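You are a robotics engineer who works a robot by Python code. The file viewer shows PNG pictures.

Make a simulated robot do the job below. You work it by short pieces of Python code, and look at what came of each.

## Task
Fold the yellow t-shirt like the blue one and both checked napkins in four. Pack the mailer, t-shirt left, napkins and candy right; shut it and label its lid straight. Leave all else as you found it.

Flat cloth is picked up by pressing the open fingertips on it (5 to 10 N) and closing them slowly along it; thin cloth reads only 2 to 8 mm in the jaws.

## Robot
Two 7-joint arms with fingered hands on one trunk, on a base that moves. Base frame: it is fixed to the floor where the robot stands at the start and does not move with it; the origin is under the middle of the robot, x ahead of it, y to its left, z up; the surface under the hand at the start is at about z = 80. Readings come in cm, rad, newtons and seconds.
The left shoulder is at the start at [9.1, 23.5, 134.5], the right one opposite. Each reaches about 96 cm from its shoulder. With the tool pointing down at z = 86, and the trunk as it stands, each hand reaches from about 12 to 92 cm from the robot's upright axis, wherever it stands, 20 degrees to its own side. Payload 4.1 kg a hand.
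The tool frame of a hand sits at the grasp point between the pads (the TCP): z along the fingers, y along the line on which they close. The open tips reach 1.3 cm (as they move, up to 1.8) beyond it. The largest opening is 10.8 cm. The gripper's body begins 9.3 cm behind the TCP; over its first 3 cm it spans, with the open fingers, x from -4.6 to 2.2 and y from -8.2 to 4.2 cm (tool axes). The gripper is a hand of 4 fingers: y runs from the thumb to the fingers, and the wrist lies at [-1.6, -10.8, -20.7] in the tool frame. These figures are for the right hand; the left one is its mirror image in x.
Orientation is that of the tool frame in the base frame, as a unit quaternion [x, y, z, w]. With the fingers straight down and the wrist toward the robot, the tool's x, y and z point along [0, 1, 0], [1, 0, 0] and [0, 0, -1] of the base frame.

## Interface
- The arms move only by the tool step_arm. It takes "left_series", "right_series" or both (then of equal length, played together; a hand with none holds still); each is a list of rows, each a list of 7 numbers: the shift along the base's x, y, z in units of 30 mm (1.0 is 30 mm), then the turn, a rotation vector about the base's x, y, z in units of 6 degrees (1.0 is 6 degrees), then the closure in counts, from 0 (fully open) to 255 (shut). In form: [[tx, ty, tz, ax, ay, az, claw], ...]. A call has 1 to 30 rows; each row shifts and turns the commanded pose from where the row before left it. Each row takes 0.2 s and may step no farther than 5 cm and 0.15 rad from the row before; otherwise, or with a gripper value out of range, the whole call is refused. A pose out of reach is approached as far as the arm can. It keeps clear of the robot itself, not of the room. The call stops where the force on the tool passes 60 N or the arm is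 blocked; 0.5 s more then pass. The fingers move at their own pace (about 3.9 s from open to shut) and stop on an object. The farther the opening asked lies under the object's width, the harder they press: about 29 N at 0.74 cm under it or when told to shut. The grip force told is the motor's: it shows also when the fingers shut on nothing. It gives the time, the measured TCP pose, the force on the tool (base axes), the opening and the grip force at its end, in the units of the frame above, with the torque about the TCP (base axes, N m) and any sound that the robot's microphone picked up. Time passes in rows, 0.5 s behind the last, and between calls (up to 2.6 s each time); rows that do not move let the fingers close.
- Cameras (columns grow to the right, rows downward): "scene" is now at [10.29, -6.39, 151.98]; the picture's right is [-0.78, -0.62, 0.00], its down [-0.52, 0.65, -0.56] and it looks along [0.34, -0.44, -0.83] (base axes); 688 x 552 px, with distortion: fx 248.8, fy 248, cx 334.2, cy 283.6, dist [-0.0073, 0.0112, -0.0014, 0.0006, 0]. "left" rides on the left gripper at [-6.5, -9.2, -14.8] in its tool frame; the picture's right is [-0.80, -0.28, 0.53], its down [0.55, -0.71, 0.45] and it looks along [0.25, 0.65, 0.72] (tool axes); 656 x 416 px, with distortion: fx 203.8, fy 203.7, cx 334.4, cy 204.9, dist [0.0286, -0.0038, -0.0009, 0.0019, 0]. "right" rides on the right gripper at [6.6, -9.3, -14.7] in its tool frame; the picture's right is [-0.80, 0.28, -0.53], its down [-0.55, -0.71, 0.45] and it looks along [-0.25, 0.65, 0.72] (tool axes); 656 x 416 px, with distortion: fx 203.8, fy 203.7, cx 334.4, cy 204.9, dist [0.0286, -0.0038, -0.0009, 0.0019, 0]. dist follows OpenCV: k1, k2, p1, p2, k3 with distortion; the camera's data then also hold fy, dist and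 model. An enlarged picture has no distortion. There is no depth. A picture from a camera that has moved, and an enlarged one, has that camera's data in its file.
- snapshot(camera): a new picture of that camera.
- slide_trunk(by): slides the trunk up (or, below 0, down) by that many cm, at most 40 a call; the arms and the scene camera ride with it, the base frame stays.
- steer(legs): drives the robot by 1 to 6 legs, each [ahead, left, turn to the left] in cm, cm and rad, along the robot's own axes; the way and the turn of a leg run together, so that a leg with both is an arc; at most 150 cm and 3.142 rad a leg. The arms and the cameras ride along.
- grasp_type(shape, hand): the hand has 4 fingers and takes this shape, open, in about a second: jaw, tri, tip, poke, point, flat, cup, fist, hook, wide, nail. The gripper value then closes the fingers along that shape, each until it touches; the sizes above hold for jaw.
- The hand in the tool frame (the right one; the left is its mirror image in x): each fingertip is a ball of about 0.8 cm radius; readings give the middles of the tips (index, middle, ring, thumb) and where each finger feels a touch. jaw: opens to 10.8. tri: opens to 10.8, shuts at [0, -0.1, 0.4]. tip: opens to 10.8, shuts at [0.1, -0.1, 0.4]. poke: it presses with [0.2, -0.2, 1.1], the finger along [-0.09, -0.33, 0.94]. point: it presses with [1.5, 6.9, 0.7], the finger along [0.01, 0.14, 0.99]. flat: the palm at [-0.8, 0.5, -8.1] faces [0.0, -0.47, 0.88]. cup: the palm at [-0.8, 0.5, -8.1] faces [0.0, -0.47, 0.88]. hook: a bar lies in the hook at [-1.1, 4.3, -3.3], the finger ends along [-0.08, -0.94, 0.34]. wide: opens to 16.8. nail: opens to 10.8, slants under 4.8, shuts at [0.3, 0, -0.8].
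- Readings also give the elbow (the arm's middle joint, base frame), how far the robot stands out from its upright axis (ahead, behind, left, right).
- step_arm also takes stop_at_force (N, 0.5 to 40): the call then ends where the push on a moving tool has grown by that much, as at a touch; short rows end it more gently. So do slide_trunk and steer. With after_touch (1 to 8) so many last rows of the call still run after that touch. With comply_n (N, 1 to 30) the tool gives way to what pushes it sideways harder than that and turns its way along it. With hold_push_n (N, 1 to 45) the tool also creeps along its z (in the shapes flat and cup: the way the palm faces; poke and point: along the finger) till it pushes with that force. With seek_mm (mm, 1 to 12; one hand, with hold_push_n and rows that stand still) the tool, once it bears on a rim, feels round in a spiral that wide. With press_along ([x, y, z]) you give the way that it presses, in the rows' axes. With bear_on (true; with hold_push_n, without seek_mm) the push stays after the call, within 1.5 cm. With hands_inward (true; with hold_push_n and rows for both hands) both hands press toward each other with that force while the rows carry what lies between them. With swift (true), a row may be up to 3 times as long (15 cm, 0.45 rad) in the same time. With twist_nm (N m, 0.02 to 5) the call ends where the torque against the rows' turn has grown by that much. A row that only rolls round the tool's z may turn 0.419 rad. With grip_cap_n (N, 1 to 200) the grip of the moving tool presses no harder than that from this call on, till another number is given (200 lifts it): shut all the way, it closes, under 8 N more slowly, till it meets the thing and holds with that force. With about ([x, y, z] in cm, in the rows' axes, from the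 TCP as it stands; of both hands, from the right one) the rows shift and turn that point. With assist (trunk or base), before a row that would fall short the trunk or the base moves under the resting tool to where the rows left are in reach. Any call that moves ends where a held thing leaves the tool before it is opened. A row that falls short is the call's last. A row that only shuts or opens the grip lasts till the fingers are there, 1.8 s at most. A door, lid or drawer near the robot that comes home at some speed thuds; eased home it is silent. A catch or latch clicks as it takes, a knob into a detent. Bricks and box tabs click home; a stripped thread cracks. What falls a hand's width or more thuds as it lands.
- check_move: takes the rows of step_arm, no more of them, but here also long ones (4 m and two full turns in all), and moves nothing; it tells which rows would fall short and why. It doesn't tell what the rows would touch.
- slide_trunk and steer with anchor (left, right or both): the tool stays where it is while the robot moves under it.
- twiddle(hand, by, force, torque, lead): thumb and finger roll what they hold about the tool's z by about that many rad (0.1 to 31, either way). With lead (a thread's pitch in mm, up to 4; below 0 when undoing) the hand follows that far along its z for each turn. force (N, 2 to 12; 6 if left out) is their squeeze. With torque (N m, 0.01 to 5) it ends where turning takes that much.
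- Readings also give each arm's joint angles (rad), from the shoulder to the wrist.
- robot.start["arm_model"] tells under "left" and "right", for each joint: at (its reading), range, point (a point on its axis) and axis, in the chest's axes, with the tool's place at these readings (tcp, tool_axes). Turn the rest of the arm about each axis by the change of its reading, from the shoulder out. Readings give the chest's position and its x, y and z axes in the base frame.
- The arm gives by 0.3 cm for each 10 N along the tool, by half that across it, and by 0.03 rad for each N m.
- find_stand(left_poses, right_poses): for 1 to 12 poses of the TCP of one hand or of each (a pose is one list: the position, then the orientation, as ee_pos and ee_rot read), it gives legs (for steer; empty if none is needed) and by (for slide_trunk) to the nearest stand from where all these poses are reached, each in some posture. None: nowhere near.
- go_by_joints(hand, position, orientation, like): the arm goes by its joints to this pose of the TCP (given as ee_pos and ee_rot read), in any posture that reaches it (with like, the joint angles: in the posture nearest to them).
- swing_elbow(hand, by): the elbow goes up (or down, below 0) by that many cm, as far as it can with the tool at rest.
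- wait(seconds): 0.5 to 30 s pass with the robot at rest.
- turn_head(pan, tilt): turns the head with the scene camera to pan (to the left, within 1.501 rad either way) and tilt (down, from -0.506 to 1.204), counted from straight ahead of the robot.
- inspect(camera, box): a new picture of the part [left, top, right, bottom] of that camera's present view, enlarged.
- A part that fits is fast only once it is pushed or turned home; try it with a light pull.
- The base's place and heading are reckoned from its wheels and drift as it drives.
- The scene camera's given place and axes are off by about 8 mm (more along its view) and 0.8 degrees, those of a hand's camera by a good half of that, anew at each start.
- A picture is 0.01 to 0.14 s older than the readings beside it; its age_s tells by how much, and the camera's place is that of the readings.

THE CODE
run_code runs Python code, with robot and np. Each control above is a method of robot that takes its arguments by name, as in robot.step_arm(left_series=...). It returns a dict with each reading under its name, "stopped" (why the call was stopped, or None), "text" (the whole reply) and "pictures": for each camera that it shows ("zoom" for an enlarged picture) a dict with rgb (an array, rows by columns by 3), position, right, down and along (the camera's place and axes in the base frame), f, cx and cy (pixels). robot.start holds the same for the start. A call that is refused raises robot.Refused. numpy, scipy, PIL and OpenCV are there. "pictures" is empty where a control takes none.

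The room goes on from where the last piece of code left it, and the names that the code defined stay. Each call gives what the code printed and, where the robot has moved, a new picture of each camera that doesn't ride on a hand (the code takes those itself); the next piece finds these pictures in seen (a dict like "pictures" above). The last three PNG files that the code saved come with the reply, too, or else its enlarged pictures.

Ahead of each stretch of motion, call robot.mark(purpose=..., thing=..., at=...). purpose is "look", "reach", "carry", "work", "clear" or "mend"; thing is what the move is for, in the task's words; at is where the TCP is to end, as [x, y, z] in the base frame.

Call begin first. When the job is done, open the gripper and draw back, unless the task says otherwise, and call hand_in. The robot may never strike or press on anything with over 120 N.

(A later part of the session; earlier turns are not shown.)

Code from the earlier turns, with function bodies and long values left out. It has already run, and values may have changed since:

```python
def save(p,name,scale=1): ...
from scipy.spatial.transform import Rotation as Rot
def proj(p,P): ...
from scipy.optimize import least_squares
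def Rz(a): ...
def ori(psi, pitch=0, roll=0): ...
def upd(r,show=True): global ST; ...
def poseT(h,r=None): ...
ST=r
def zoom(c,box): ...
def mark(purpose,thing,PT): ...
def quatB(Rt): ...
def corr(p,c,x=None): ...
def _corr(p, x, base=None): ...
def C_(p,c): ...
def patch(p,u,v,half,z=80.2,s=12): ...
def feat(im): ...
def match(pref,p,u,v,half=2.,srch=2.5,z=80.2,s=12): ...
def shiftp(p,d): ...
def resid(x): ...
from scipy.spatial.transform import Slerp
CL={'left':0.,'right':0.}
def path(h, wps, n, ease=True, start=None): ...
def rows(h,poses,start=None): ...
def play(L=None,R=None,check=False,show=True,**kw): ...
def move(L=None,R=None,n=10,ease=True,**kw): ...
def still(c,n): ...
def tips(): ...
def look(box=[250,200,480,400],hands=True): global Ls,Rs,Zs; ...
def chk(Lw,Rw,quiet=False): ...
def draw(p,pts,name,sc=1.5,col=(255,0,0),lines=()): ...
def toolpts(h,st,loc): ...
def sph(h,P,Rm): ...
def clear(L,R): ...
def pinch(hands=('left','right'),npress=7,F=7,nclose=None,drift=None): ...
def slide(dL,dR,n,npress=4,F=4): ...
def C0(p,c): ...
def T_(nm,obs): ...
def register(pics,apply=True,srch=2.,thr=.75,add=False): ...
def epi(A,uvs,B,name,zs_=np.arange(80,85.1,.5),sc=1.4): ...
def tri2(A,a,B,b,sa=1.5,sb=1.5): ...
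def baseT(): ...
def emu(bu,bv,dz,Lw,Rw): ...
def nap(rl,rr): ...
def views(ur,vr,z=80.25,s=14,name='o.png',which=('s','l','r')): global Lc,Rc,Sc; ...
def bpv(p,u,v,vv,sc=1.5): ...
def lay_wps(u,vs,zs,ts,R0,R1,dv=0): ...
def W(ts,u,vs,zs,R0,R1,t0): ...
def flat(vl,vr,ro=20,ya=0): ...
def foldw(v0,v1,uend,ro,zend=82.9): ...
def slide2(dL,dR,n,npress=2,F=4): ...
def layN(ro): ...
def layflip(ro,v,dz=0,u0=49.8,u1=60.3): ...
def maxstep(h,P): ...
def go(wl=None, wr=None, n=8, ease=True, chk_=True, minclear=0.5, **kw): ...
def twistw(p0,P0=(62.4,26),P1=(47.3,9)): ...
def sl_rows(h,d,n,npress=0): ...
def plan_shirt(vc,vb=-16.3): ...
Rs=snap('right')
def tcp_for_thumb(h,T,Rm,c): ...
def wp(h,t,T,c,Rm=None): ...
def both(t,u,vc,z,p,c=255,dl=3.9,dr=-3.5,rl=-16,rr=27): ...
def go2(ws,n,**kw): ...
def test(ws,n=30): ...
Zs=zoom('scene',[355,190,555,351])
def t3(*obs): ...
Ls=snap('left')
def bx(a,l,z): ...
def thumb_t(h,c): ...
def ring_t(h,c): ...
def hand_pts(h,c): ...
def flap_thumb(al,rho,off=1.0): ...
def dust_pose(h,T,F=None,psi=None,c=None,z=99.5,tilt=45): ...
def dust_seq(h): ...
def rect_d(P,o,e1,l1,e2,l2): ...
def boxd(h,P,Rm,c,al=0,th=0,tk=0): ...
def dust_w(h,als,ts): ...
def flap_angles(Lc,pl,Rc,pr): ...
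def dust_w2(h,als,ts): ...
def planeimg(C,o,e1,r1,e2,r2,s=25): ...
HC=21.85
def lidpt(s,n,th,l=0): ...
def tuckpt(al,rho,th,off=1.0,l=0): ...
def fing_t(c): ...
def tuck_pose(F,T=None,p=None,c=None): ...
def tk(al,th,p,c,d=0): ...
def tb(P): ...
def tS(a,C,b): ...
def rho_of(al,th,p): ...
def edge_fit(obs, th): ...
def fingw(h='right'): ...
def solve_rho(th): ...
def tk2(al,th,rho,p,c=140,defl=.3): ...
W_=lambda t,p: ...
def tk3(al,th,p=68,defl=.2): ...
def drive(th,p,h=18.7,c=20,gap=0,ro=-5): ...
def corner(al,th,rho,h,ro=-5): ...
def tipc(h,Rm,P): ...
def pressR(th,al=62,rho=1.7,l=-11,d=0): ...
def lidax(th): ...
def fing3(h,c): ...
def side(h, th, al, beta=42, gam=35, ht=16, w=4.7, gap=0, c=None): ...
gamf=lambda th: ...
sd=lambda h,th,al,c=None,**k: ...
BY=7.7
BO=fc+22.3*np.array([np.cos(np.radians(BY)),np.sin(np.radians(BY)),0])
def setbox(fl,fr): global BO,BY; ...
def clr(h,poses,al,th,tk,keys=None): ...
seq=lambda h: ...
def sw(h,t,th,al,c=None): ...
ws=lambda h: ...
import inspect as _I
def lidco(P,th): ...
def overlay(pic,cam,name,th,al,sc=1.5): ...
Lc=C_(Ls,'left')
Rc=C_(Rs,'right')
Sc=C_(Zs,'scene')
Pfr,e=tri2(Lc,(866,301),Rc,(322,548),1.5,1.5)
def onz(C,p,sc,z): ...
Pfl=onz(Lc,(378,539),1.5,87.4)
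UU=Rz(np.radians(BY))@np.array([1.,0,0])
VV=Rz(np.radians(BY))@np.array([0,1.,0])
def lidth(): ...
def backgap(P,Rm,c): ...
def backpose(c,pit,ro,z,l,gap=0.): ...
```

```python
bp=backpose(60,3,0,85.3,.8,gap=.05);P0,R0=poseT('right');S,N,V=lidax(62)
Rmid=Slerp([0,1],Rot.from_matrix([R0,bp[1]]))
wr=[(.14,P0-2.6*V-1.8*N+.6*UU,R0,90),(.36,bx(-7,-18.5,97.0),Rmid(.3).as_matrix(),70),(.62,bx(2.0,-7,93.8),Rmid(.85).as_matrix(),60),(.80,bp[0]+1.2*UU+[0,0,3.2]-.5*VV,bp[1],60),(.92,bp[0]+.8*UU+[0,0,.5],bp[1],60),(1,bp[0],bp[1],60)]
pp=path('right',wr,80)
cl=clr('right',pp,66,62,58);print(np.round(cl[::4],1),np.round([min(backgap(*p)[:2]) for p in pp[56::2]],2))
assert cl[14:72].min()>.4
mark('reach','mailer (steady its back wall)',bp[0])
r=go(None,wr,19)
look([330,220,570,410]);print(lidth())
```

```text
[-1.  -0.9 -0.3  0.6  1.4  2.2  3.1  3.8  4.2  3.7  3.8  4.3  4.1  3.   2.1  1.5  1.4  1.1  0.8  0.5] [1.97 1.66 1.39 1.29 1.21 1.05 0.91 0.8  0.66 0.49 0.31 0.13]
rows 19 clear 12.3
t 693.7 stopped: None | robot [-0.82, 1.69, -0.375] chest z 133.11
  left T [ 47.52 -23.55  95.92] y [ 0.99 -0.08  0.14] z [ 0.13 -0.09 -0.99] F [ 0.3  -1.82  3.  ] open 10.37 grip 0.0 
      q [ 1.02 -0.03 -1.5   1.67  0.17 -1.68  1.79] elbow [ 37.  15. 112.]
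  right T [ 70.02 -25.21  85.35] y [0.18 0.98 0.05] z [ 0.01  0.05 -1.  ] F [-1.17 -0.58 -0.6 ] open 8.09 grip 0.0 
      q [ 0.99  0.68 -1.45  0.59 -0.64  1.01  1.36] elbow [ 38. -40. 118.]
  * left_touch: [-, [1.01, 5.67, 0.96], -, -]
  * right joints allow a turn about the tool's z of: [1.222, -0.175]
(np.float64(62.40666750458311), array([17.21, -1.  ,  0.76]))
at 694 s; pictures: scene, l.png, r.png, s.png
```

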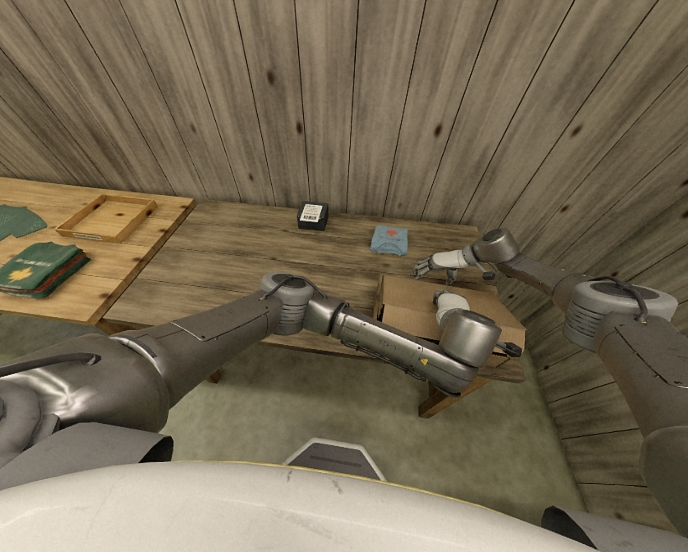

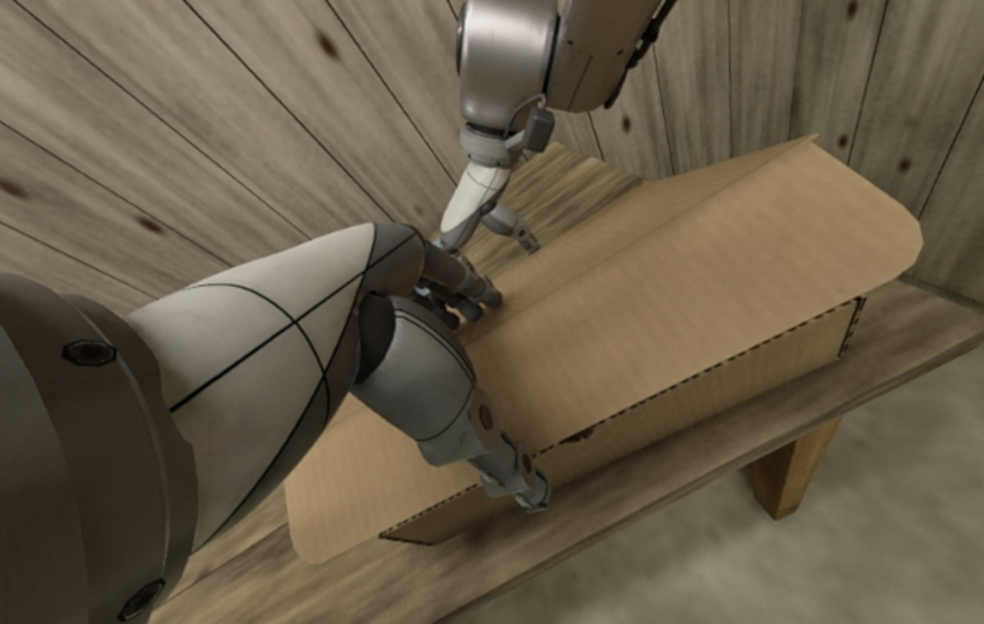

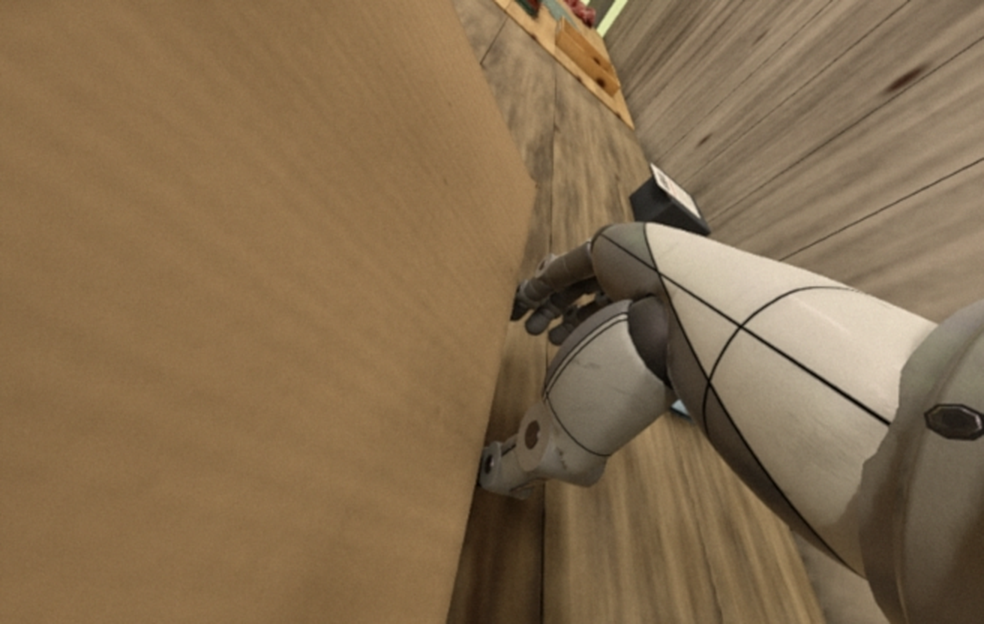

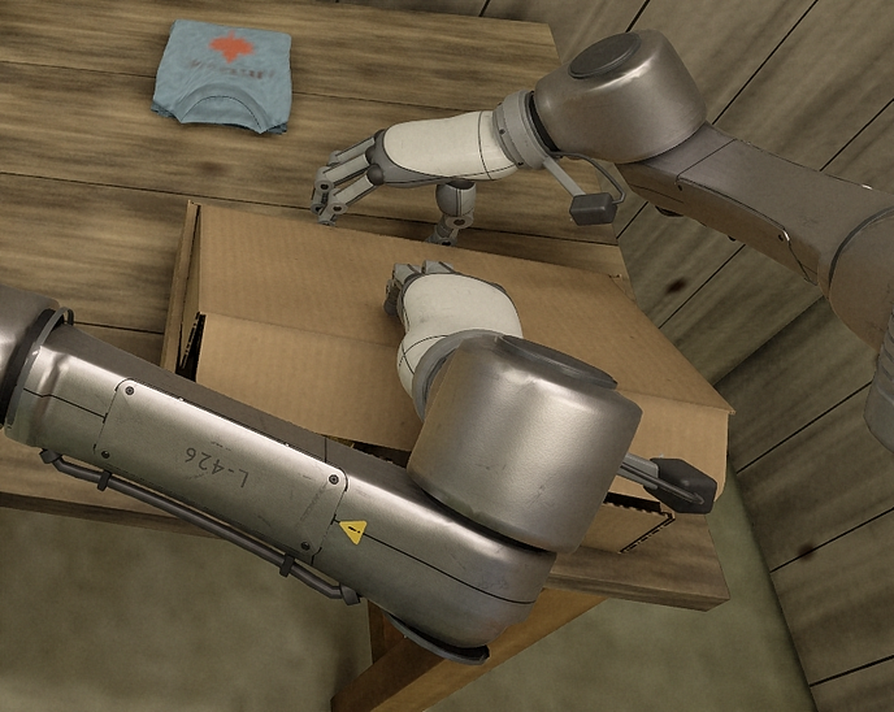

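```python
LT=.75
seq=[(58,63,5.3,17.3),(70,64,5.1,17.3),(82,65,4.9,17.3),(94,66,4.7,17.3),(106,66.5,4.5,17.3),(106,71,4.4,17.3),(104,76,4.2,17.3)]
for s_ in seq:
    p=corner(*s_);print(s_,tb(p[0]),round(p[2]),round(p[3],1),boxd('left',*p[:3],90,s_[1],s_[0]),'tip',tb(tuckpt(s_[0],6.8,s_[1],0)))
chk([corner(*s_)[:2] for s_ in seq],None)
```

```text
(58, 63, 5.3, 17.3) [-19.65   0.84   8.77] 63 4.6 {'lid': (-0.06, 23), 'tuck': (-0.15, 50), 'fl': (12.79, 27), 'fr': (16.39, 11), 'rim': (7.35, 50)} tip [-25.15   0.     6.42]
(70, 64, 5.1, 17.3) [-19.5    0.84   7.99] 76 11.4 {'lid': (-0.06, 23), 'tuck': (-0.16, 50), 'fl': (12.73, 27), 'fr': (16.39, 11), 'rim': (5.97, 50)} tip [-24.38  -0.     4.85]
(82, 65, 4.9, 17.3) [-19.27   0.84   7.3 ] 91 18.0 {'lid': (-0.05, 23), 'tuck': (-0.17, 50), 'fl': (12.68, 27), 'fr': (16.39, 11), 'rim': (4.74, 50)} tip [-23.36   0.     3.53]
(94, 66, 4.7, 17.3) [-18.97   0.84   6.72] 108 24.3 {'lid': (-0.05, 23), 'tuck': (-0.17, 50), 'fl': (12.65, 27), 'fr': (16.39, 11), 'rim': (3.78, 50)} tip [-22.14  -0.     2.5 ]
(106, 66.5, 4.5, 17.3) [-18.58   0.84   6.43] 125 29.8 {'lid': (-0.04, 23), 'tuck': (-0.17, 50), 'fl': (12.62, 27), 'fr': (16.39, 11), 'rim': (3.36, 50)} tip [-20.78  -0.     1.97]
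(106, 71, 4.4, 17.3) [-19.02   0.84   4.99] 127 33.6 {'lid': (-0.04, 23), 'tuck': (-0.17, 50), 'fl': (12.63, 27), 'fr': (16.39, 11), 'rim': (1.73, 50)} tip [-20.87   0.     0.32]
(104, 76, 4.2, 17.3) [-19.45   0.84   3.43] 127 36.3 {'lid': (-0.05, 23), 'tuck': (-0.17, 50), 'fl': (12.66, 27), 'fr': (16.39, 11), 'rim': (0.04, 50)} tip [-21.05  -0.    -1.51]
    every row is in reach
at 694 s; pictures: scene
```

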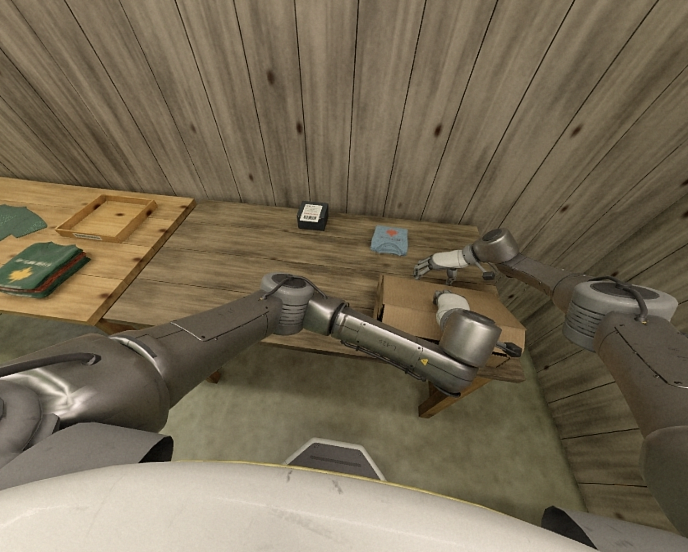

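```python
wl=[W_(.14,drive(62.7,6,17.3,36))]+[W_(t,corner(*s_)) for t,s_ in zip((.29,.45,.62,.8,1),seq[:5])]
mark('work','mailer tuck flap',wl[-1][1])
L=path('left',wl,16,ease=False);print(maxstep('left',L),clear(L,[poseT('right')+(0,)]*16).min())
r=play(L,None,grip_cap_n=20)
look([330,220,570,410]);print(lidth(),ST['left_fingertips'],ST['right_fingertips'])
overlay(Ls,'left','l.png',lidth()[0],106)
```

```text
(np.float64(0.39227725833196736), np.float64(0.046639637903667076)) 11.4
t 697.3 stopped: None | robot [-0.82, 1.69, -0.375] chest z 133.14
  left T [ 49.55 -23.58  93.94] y [ 0.86 -0.07  0.5 ] z [ 0.49 -0.13 -0.86] F [-2.25 -0.04  2.4 ] open 8.35 grip 17.3 
      q [ 1.04 -0.05 -1.77  1.54 -0.16 -1.66  2.02] elbow [ 37.  14. 112.]
  right T [ 70.03 -25.24  85.32] y [0.18 0.98 0.05] z [ 0.    0.05 -1.  ] F [ 0.41 -1.02  0.  ] open 8.03 grip 0.0 
      q [ 0.99  0.68 -1.45  0.58 -0.64  1.02  1.36] elbow [ 38. -40. 118.]
  * left_touch: [[-0.84, 4.45, 0.7], [1.01, 4.52, 0.73], [2.7, 4.4, 0.33], [0.51, -4.0, 0.08]]
  * right_touch: [[1.72, 5.19, -1.69], -, -, -]
  * left joints allow a turn about the tool's z of: [2.618, -0.524]
(np.float64(62.61822739533042), array([16.63, -1.  ,  0.82])) [[-0.88, 4.79, 0.35], [0.85, 5.01, 0.5], [2.62, 4.79, 0.01], [0.51, -4.49, 0.29]] [[0.97, 4.91, 0.32], [-0.92, 4.76, 0.41], [-2.75, 4.91, -0.04], [-0.5, -4.92, 0.23]]
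at 698 s; pictures: scene, r.png, s.png, l.png
```

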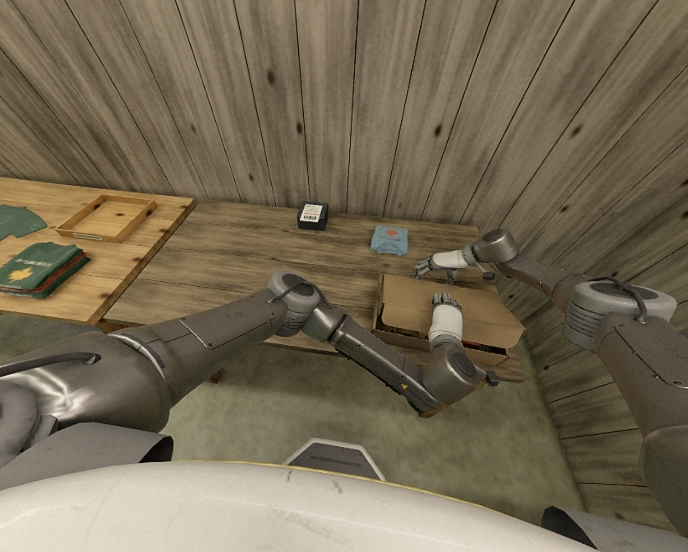

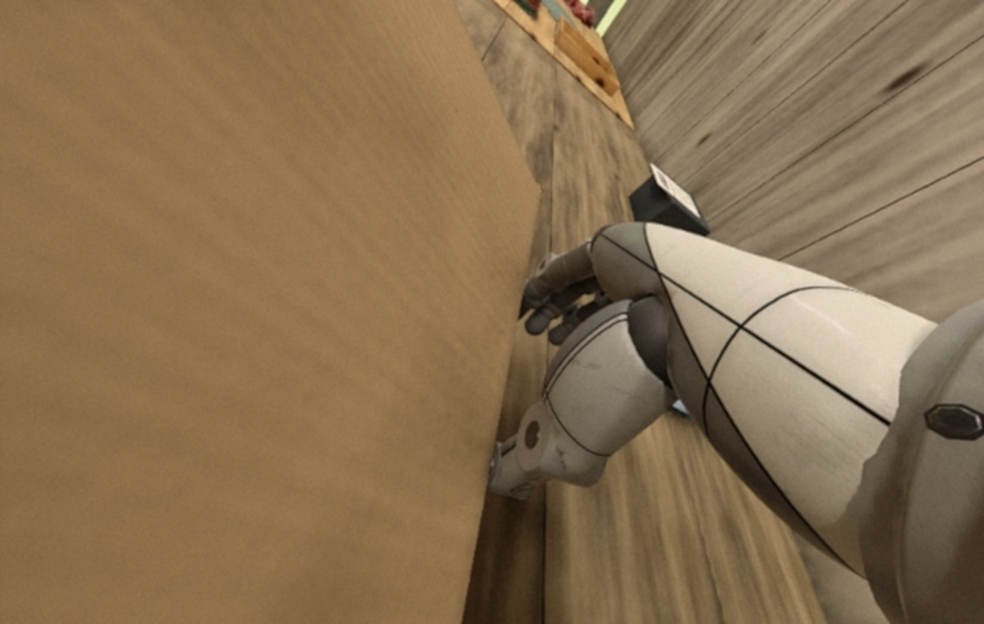

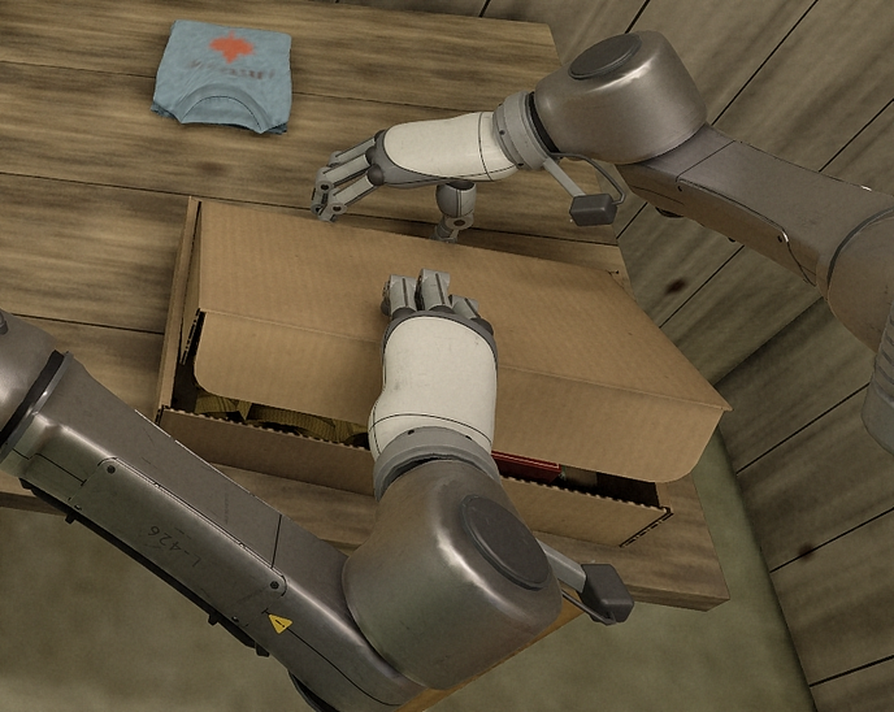

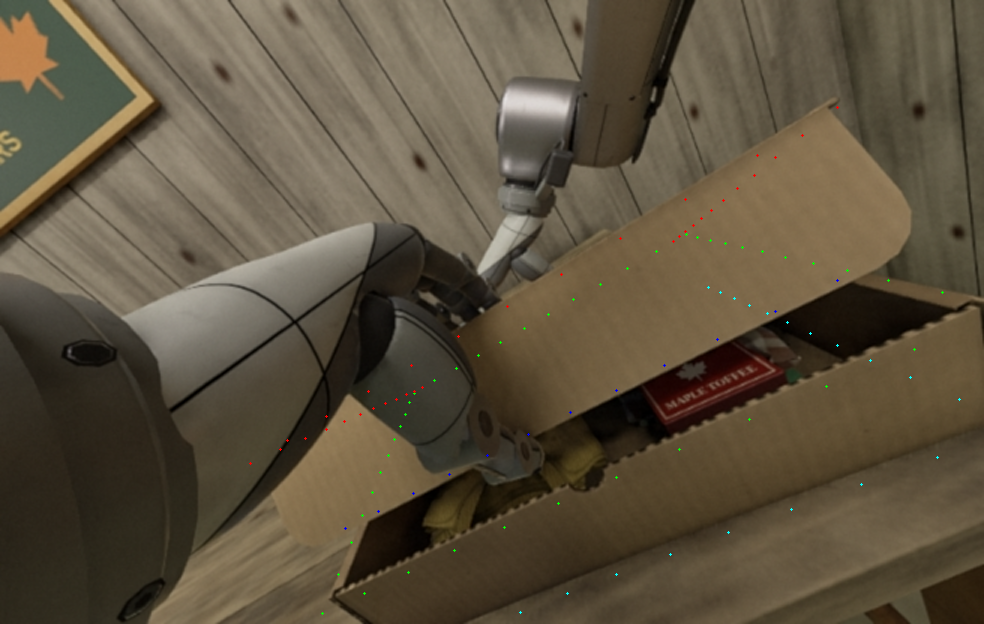

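```python
Lc=C_(Ls,'left');Rc=C_(Rs,'right');Sc=C_(Zs,'scene')
Pfr,e=tri2(Lc,(990,301),Sc,(673,513),1.5,1.3);print(tb(Pfr),e,tb(onz(Sc,(673,513),1.3,87.4)))
Pfl,e=tri2(Lc,(333,598),Sc,(156,421),1.5,1.3);print(tb(Pfl),e,tb(onz(Sc,(156,421),1.3,87.4)),tb(onz(Lc,(333,598),1.5,87.4)))
Pc,e=tri2(Lc,(836,100),Sc,(732,409),1.5,1.3);print('crease right',tb(Pc),e)
P,Rm=poseT('left');print([tb(P+Rm@x) for x in np.array(ST['left_fingertips'])],[tb(P+Rm@np.array(x)) for x in ST['left_touch'] if x is not None])
save(zoom('left',[260,200,460,360]),'z.png',1.3)
```

```text
[-21.83 -18.9    0.16] [0.06 0.06] [-21.64 -19.04  -0.1 ]
[-22.08  18.74  -0.4 ] [0.48 0.48] [-22.78  18.84  -0.1 ] [-21.72  18.55  -0.1 ]
crease right [-18.85 -17.86  10.2 ] [0.05 0.05]
[array([-14.33,  -0.04,   8.61]), array([-13.98,   1.67,   8.46]), array([-14.34,   3.48,   8.64]), array([-22.32,   1.37,   3.9 ])] [array([-14.45,  -0.03,   8.14]), array([-14.28,   1.81,   8.01]), array([-14.51,   3.53,   8.16]), array([-22.  ,   1.39,   4.32])]
at 698 s; pictures: z.png
```

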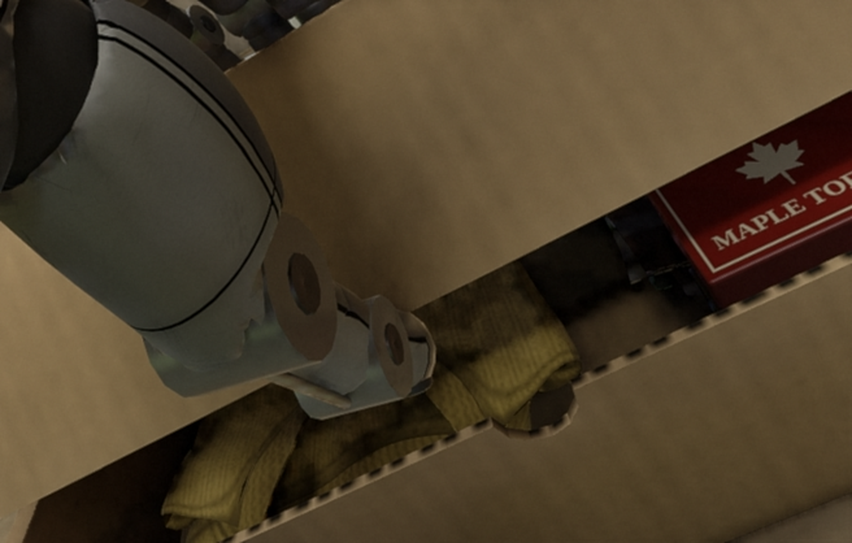

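```python
BO=BO+.45*UU;BY+=.35;UU=Rz(np.radians(BY))@np.array([1.,0,0]);VV=Rz(np.radians(BY))@np.array([0,1.,0])
print(lidth())
def thpol(P,Rm,c,th,t=None):
    q=lidco(P+Rm@(thumb_t('left',c) if t is None else np.array(t)),th);x,y=q[0]-HC,q[1];return round(float(np.hypot(x,y)),2),round(float(np.degrees(np.arctan2(y,x))),1),q[2]
print('now',thpol(*poseT('left'),0,62.4,ST['left_fingertips'][3]))
def rigid(al,th,rho,c,ro=-5,off=1.0):
    T=tuckpt(al,rho,th,off,LT);mk=lambda p:ori(BY,p,ro);S,N,V=lidax(th);O=lidpt(0,0,th)
    p=least_squares(lambda x:[(T+mk(x[0])@(fing_t(c)-thumb_t('left',c))-O)@N+1.0],[15]).x[0]
    P=T-mk(p)@thumb_t('left',c);return P,mk(p),c,p,(P+mk(p)@fing_t(c)-O)@S
LT=.4
for a in[(62.5,24,16.4,55),(62.5,16,16.9,35),(62.5,8,17.5,18),(62.5,2,17.6,30),(62.5,-3,17.6,60)]:
    d=drive(*a);print(a,thpol(*d[:3],62.5),boxd('left',*d[:3],90,62.5,60))
LT=0.
for s_ in[(52,62.5,3.9,95),(70,63,3.9,95),(88,64,3.9,95),(105,65,3.9,95),(105,70,3.9,95),(104,75,3.9,95)]:
    p=rigid(*s_);print(s_,tb(p[0]),np.round(p[3:],1),boxd('left',*p[:3],90,s_[1],max(60,s_[0])))
```

```text
(np.float64(63.30683324413957), array([17.01, -1.  ,  0.91]))
now (7.16, 87.9, np.float64(1.51))
(62.5, 24, 16.4, 55) (6.81, 83.2, np.float64(0.99)) {'lid': (-0.04, 23), 'tuck': (-0.86, 45), 'fl': (12.79, 27), 'fr': (16.04, 11), 'rim': (3.54, 50)}
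(62.5, 16, 16.9, 35) (7.03, 65.4, np.float64(1.05)) {'lid': (-0.05, 23), 'tuck': (-0.55, 49), 'fl': (12.89, 27), 'fr': (16.04, 11), 'rim': (5.36, 50)}
(62.5, 8, 17.5, 18) (7.56, 48.1, np.float64(1.1)) {'lid': (-0.06, 23), 'tuck': (0.65, 50), 'fl': (13.03, 27), 'fr': (16.04, 11), 'rim': (7.54, 50)}
(62.5, 2, 17.6, 30) (6.92, 39.2, np.float64(1.06)) {'lid': (-0.06, 23), 'tuck': (1.28, 50), 'fl': (13.12, 27), 'fr': (16.04, 11), 'rim': (8.52, 50)}
(62.5, -3, 17.6, 60) (5.55, 32.6, np.float64(0.97)) {'lid': (-0.07, 23), 'tuck': (1.37, 50), 'fl': (13.19, 31), 'fr': (16.04, 11), 'rim': (8.93, 50)}
(52, 62.5, 3.9, 95) [-19.02  -0.37   9.54] [-2.4 17.5] {'lid': (-0.06, 23), 'tuck': (0.35, 50), 'fl': (14.04, 27), 'fr': (15.18, 11), 'rim': (8.41, 50)}
(70, 63, 3.9, 95) [-18.73  -0.37   8.68] [ 4.9 17. ] {'lid': (-0.06, 23), 'tuck': (-0.19, 50), 'fl': (13.97, 27), 'fr': (15.18, 11), 'rim': (6.99, 50)}
(88, 64, 3.9, 95) [-18.17  -0.37   7.68] [10.3 16.2] {'lid': (-0.06, 23), 'tuck': (-0.2, 50), 'fl': (13.92, 27), 'fr': (15.18, 11), 'rim': (5.56, 50)}
(105, 65, 3.9, 95) [-17.33  -0.37   6.81] [12.7 15.2] {'lid': (-0.06, 23), 'tuck': (-0.19, 50), 'fl': (13.9, 27), 'fr': (15.18, 11), 'rim': (4.56, 50)}
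(105, 70, 3.9, 95) [-17.85  -0.37   5.26] [17.7 15.2] {'lid': (-0.06, 23), 'tuck': (-0.19, 50), 'fl': (13.9, 27), 'fr': (15.18, 11), 'rim': (2.64, 50)}
(104, 75, 3.9, 95) [-18.31  -0.37   3.69] [22.7 15.2] {'lid': (-0.06, 23), 'tuck': (-0.2, 50), 'fl': (13.9, 27), 'fr': (15.18, 11), 'rim': (0.72, 50)}
at 698 s; pictures: none, as the robot has not moved
```

```python
def pol(r_,ph,c,th=62.5): return rigid(ph,th,r_,c,off=0.)
ws=[]
for t,lt,a in[(.10,.8,(7.3,84,52)),(.30,.6,(7.65,66,26)),(.50,.4,(7.9,48,12)),(.72,.3,(6.3,37,48)),(1,.3,(4.2,39,93))]:
    LT=lt;p=pol(*a);ws.append(W_(t,p));print(a,tb(p[0]),np.round(p[3:],1),boxd('left',*p[:3],90,62.5,62)['tuck'])
c0=CL['left'];CL['left']=66
L=path('left',ws,18,ease=False)
print([thpol(*p,62.5)[:2] for p in L],[round(float(lidco(p[0]+p[1]@fing_t(p[2]),62.5)[1]),2) for p in L],maxstep('left',L))
mark('mend','mailer tuck flap (reseat thumb)',ws[-1][1])
r=play(L,None)
look([330,220,570,410]);print(lidth(),ST['left_fingertips'],thpol(*poseT('left'),0,lidth()[0],ST['left_fingertips'][3]))
overlay(Ls,'left','l.png',lidth()[0],60)
```

```text
(7.3, 84, 52) [-18.96   0.29   6.66] [27.8 16.8] (-0.74, 44)
(7.65, 66, 26) [-20.05   0.01   7.42] [18.4 17.1] (0.04, 49)
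(7.9, 48, 12) [-20.89  -0.23   8.55] [ 8.6 17.6] (1.09, 50)
(6.3, 37, 48) [-20.33  -0.22   9.46] [ 0.7 17.8] (1.48, 50)
(4.2, 39, 93) [-19.14  -0.08   9.49] [-1.3 17.5] (0.46, 50)
[(7.33, 85.5), (7.29, 83.4), (7.29, 79.1), (7.42, 73.6), (7.59, 68.0), (7.69, 62.9), (7.79, 57.5), (7.89, 52.4), (7.9, 48.0), (7.54, 44.9), (7.13, 41.7), (6.69, 38.8), (6.28, 37.0), (5.92, 37.1), (5.52, 37.3), (5.1, 37.7), (4.66, 38.2), (4.19, 39.0)] [-0.84, -1.02, -1.06, -1.03, -1.0, -0.98, -0.96, -0.97, -1.0, -1.0, -1.06, -1.08, -1.0, -0.98, -0.97, -0.97, -0.98, -1.0] (np.float64(0.5005344484139225), np.float64(0.04797919309445901))
t 700.6 stopped: stopped in row 14 (left hand): the held thing left the tool; the commanded pose is now the measured one | robot [-0.82, 1.69, -0.375] chest z 133.16
  left T [ 48.37 -24.7   96.88] y [ 1.   -0.07 -0.  ] z [-0.01 -0.09 -1.  ] F [-0.02  0.32  1.1 ] open 9.88 grip 7.6 
      q [ 1.2  -0.01 -1.52  1.65  0.48 -1.58  1.9 ] elbow [ 41.  14. 118.]
  right T [ 70.04 -25.24  85.29] y [0.18 0.98 0.05] z [ 0.01  0.05 -1.  ] F [-1.08 -1.08 -0.4 ] open 8.03 grip 0.0 
      q [ 0.99  0.68 -1.45  0.59 -0.64  1.01  1.36] elbow [ 38. -40. 118.]
  * left_touch: [[-0.76, 4.96, 1.08], -, -, -]
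  * left joints allow a turn about the tool's z of: [1.571, -0.698]
  * stopped in row 14 (left hand): the held thing left the tool; the commanded pose is now the measured one
(np.float64(62.3253123990489), array([17.16, -1.  , -0.27])) [[-1.0, 5.32, 0.49], [0.96, 5.81, 0.55], [2.65, 5.37, -0.07], [0.57, -4.92, 0.4]] (5.99, 39.4, np.float64(0.32))
at 701 s; pictures: scene, r.png, s.png, l.png
```

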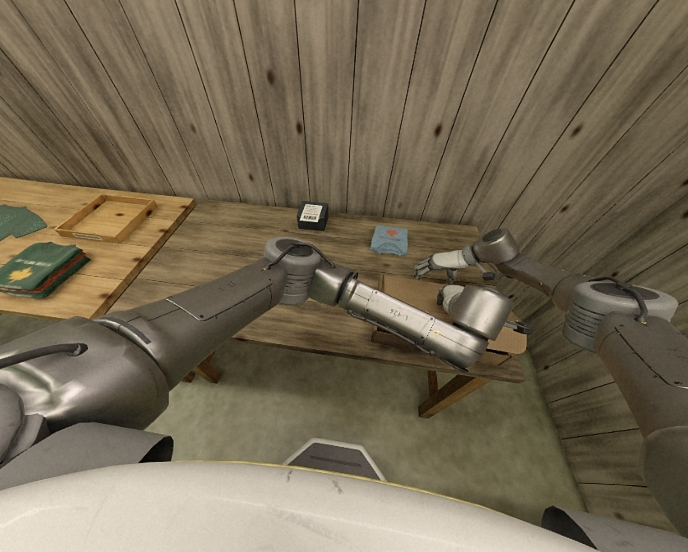

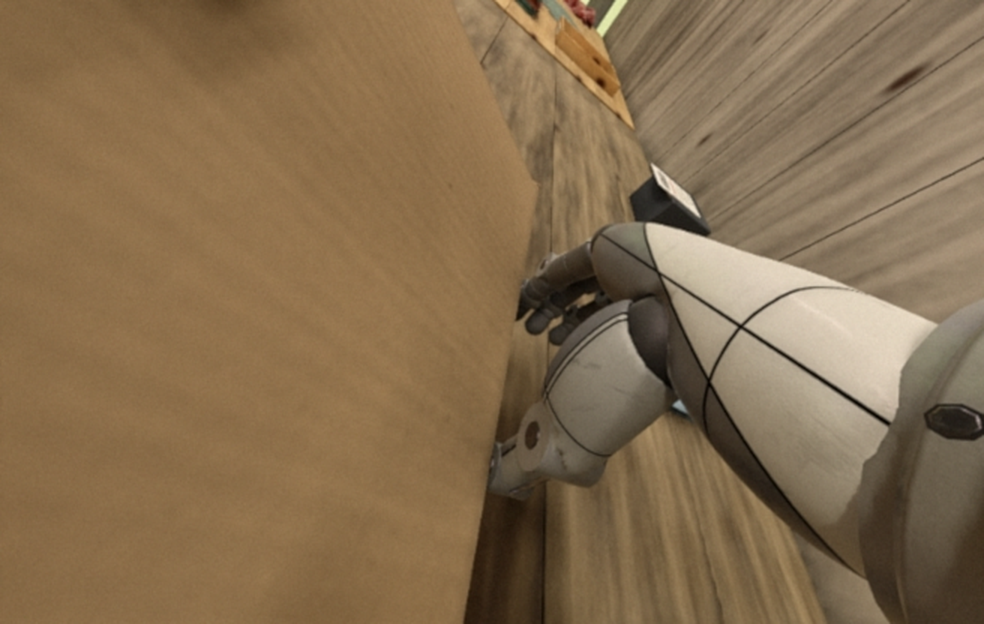

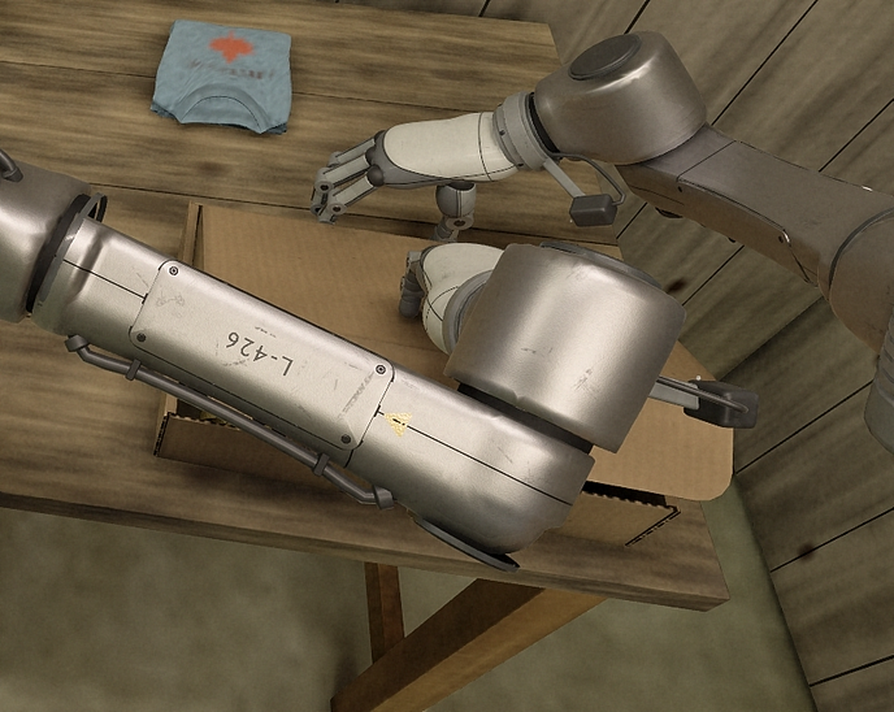

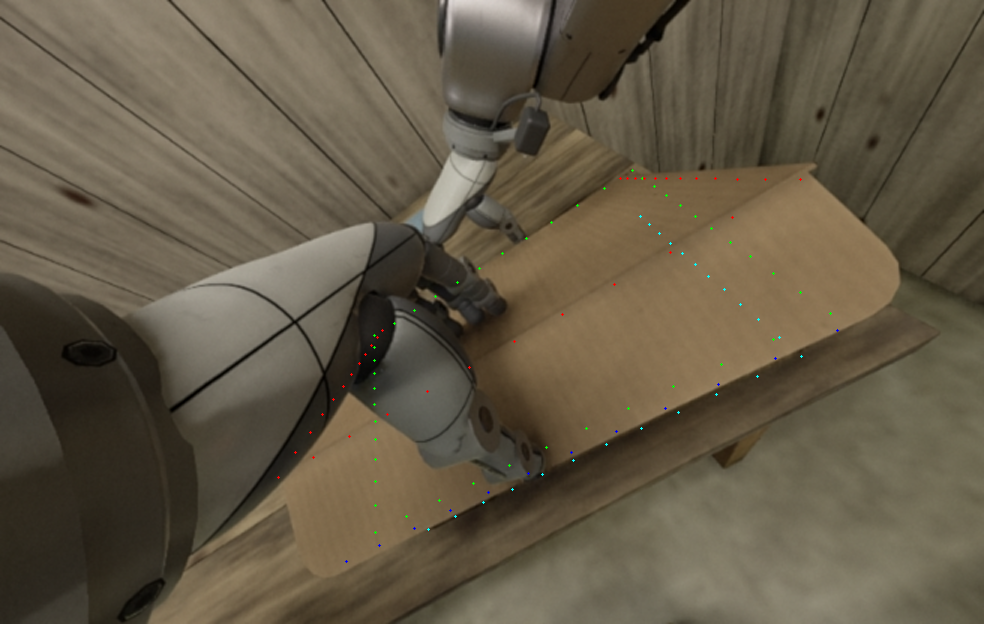

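```python
CL['left']=60;LT=.3
p=pol(4.2,39,95)
L=path('left',[W_(.8,p),W_(1,p)],5,ease=False)
mark('mend','mailer tuck flap (reseat thumb)',p[0])
r=play(L,None)
print(lidth(),ST['left_fingertips'],thpol(*poseT('left'),0,lidth()[0],ST['left_fingertips'][3]))
look([330,220,570,410]);overlay(Ls,'left','l.png',lidth()[0],60)
```

```text
t 702.2 stopped: None | robot [-0.82, 1.69, -0.375] chest z 133.16
  left T [ 49.35 -24.61  97.1 ] y [ 1.   -0.07 -0.01] z [-0.02 -0.08 -1.  ] F [ 0.58 -0.09  2.1 ] open 4.94 grip 1.6 
      q [ 1.21 -0.01 -1.5   1.63  0.51 -1.57  1.87] elbow [ 41.  14. 118.]
  right T [ 70.04 -25.23  85.29] y [0.18 0.98 0.05] z [ 0.01  0.05 -1.  ] F [-0.85 -1.1  -0.4 ] open 8.03 grip 0.0 
      q [ 0.99  0.68 -1.45  0.59 -0.64  1.01  1.36] elbow [ 38. -40. 118.]
  * left_touch: [-, [1.33, 3.42, 1.35], -, [0.31, -2.49, 0.89]]
  * left joints allow a turn about the tool's z of: [1.396, -0.698]
(np.float64(63.273991500717955), array([18.48, -1.  ,  0.02])) [[-0.81, 2.99, 0.37], [0.99, 3.57, 0.32], [2.71, 4.51, 0.0], [0.22, -2.84, 0.21]] (2.68, 35.6, np.float64(0.16))
at 702 s; pictures: scene, r.png, s.png, l.png
```

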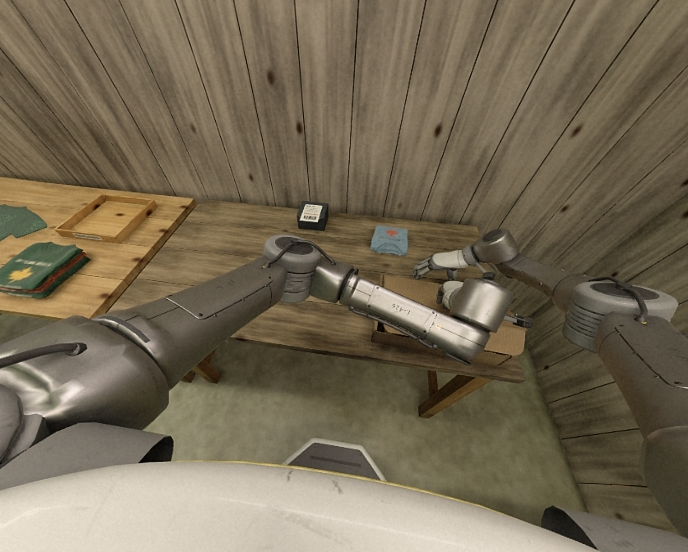

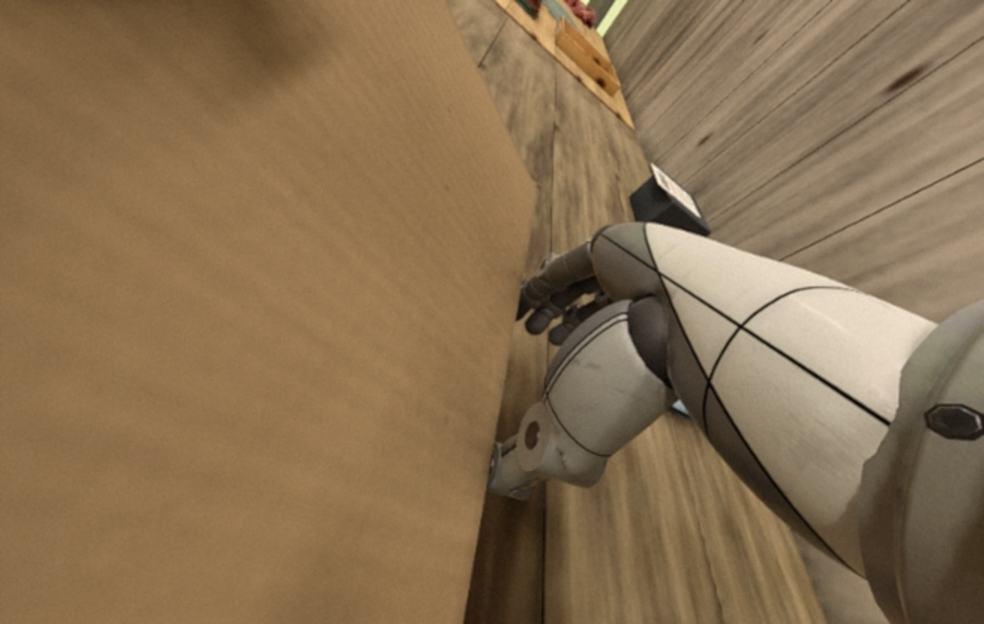

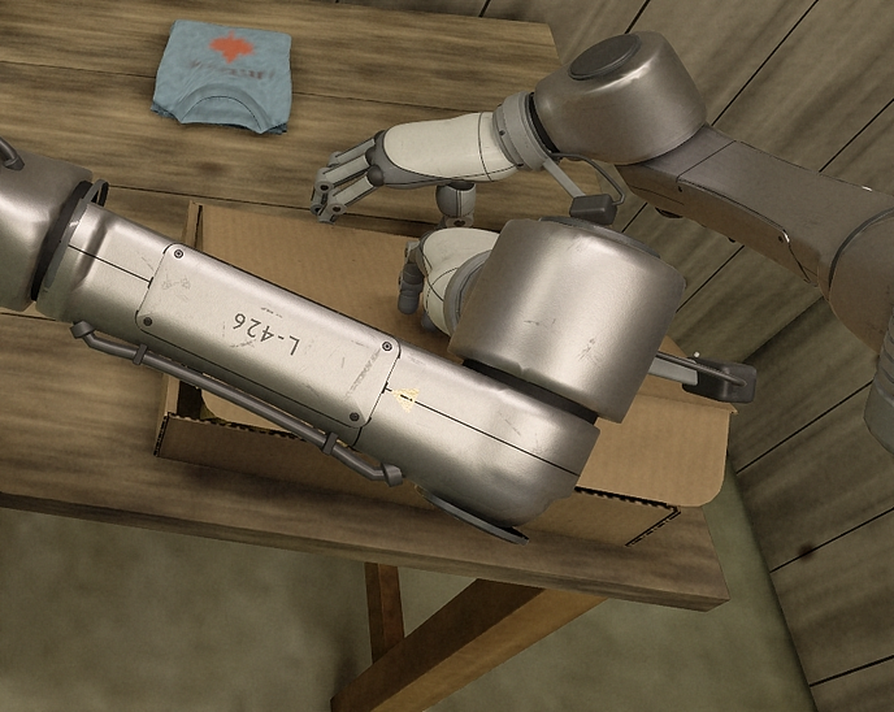

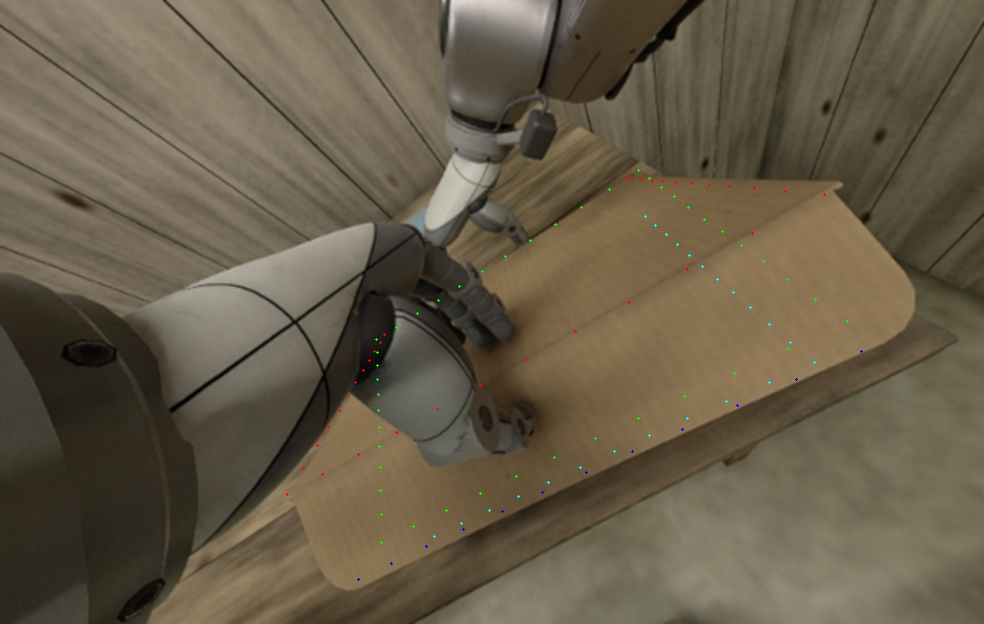

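```python
r=upd(robot.wait(seconds=.5))
print(lidth(),ST['left_fingertips'],thpol(*poseT('left'),0,lidth()[0],ST['left_fingertips'][3]))
look([330,220,570,410]);overlay(Ls,'left','l.png',lidth()[0],60)
```

```text
t 702.9 stopped: None | robot [-0.82, 1.69, -0.375] chest z 133.16
  left T [ 49.33 -24.62  97.09] y [ 1.   -0.07 -0.01] z [-0.02 -0.08 -1.  ] F [0.52 0.32 2.  ] open 4.81 grip 0.5 
      q [ 1.21 -0.01 -1.5   1.63  0.51 -1.57  1.87] elbow [ 41.  14. 118.]
  right T [ 70.04 -25.24  85.3 ] y [0.18 0.98 0.05] z [ 0.01  0.05 -1.  ] F [-0.93 -0.91 -0.5 ] open 8.03 grip 0.1 
      q [ 0.99  0.68 -1.45  0.59 -0.64  1.01  1.36] elbow [ 38. -40. 118.]
  * left_touch: [-, [1.39, 3.41, 1.35], -, [0.23, -2.53, 0.85]]
(np.float64(63.7764246870915), array([18.45, -1.  , -0.04])) [[-0.85, 2.99, 0.53], [0.96, 3.49, 0.45], [2.71, 4.51, 0.0], [0.22, -2.96, 0.27]] (2.72, 32.7, np.float64(0.14))
at 703 s; pictures: scene, r.png, s.png, l.png
```

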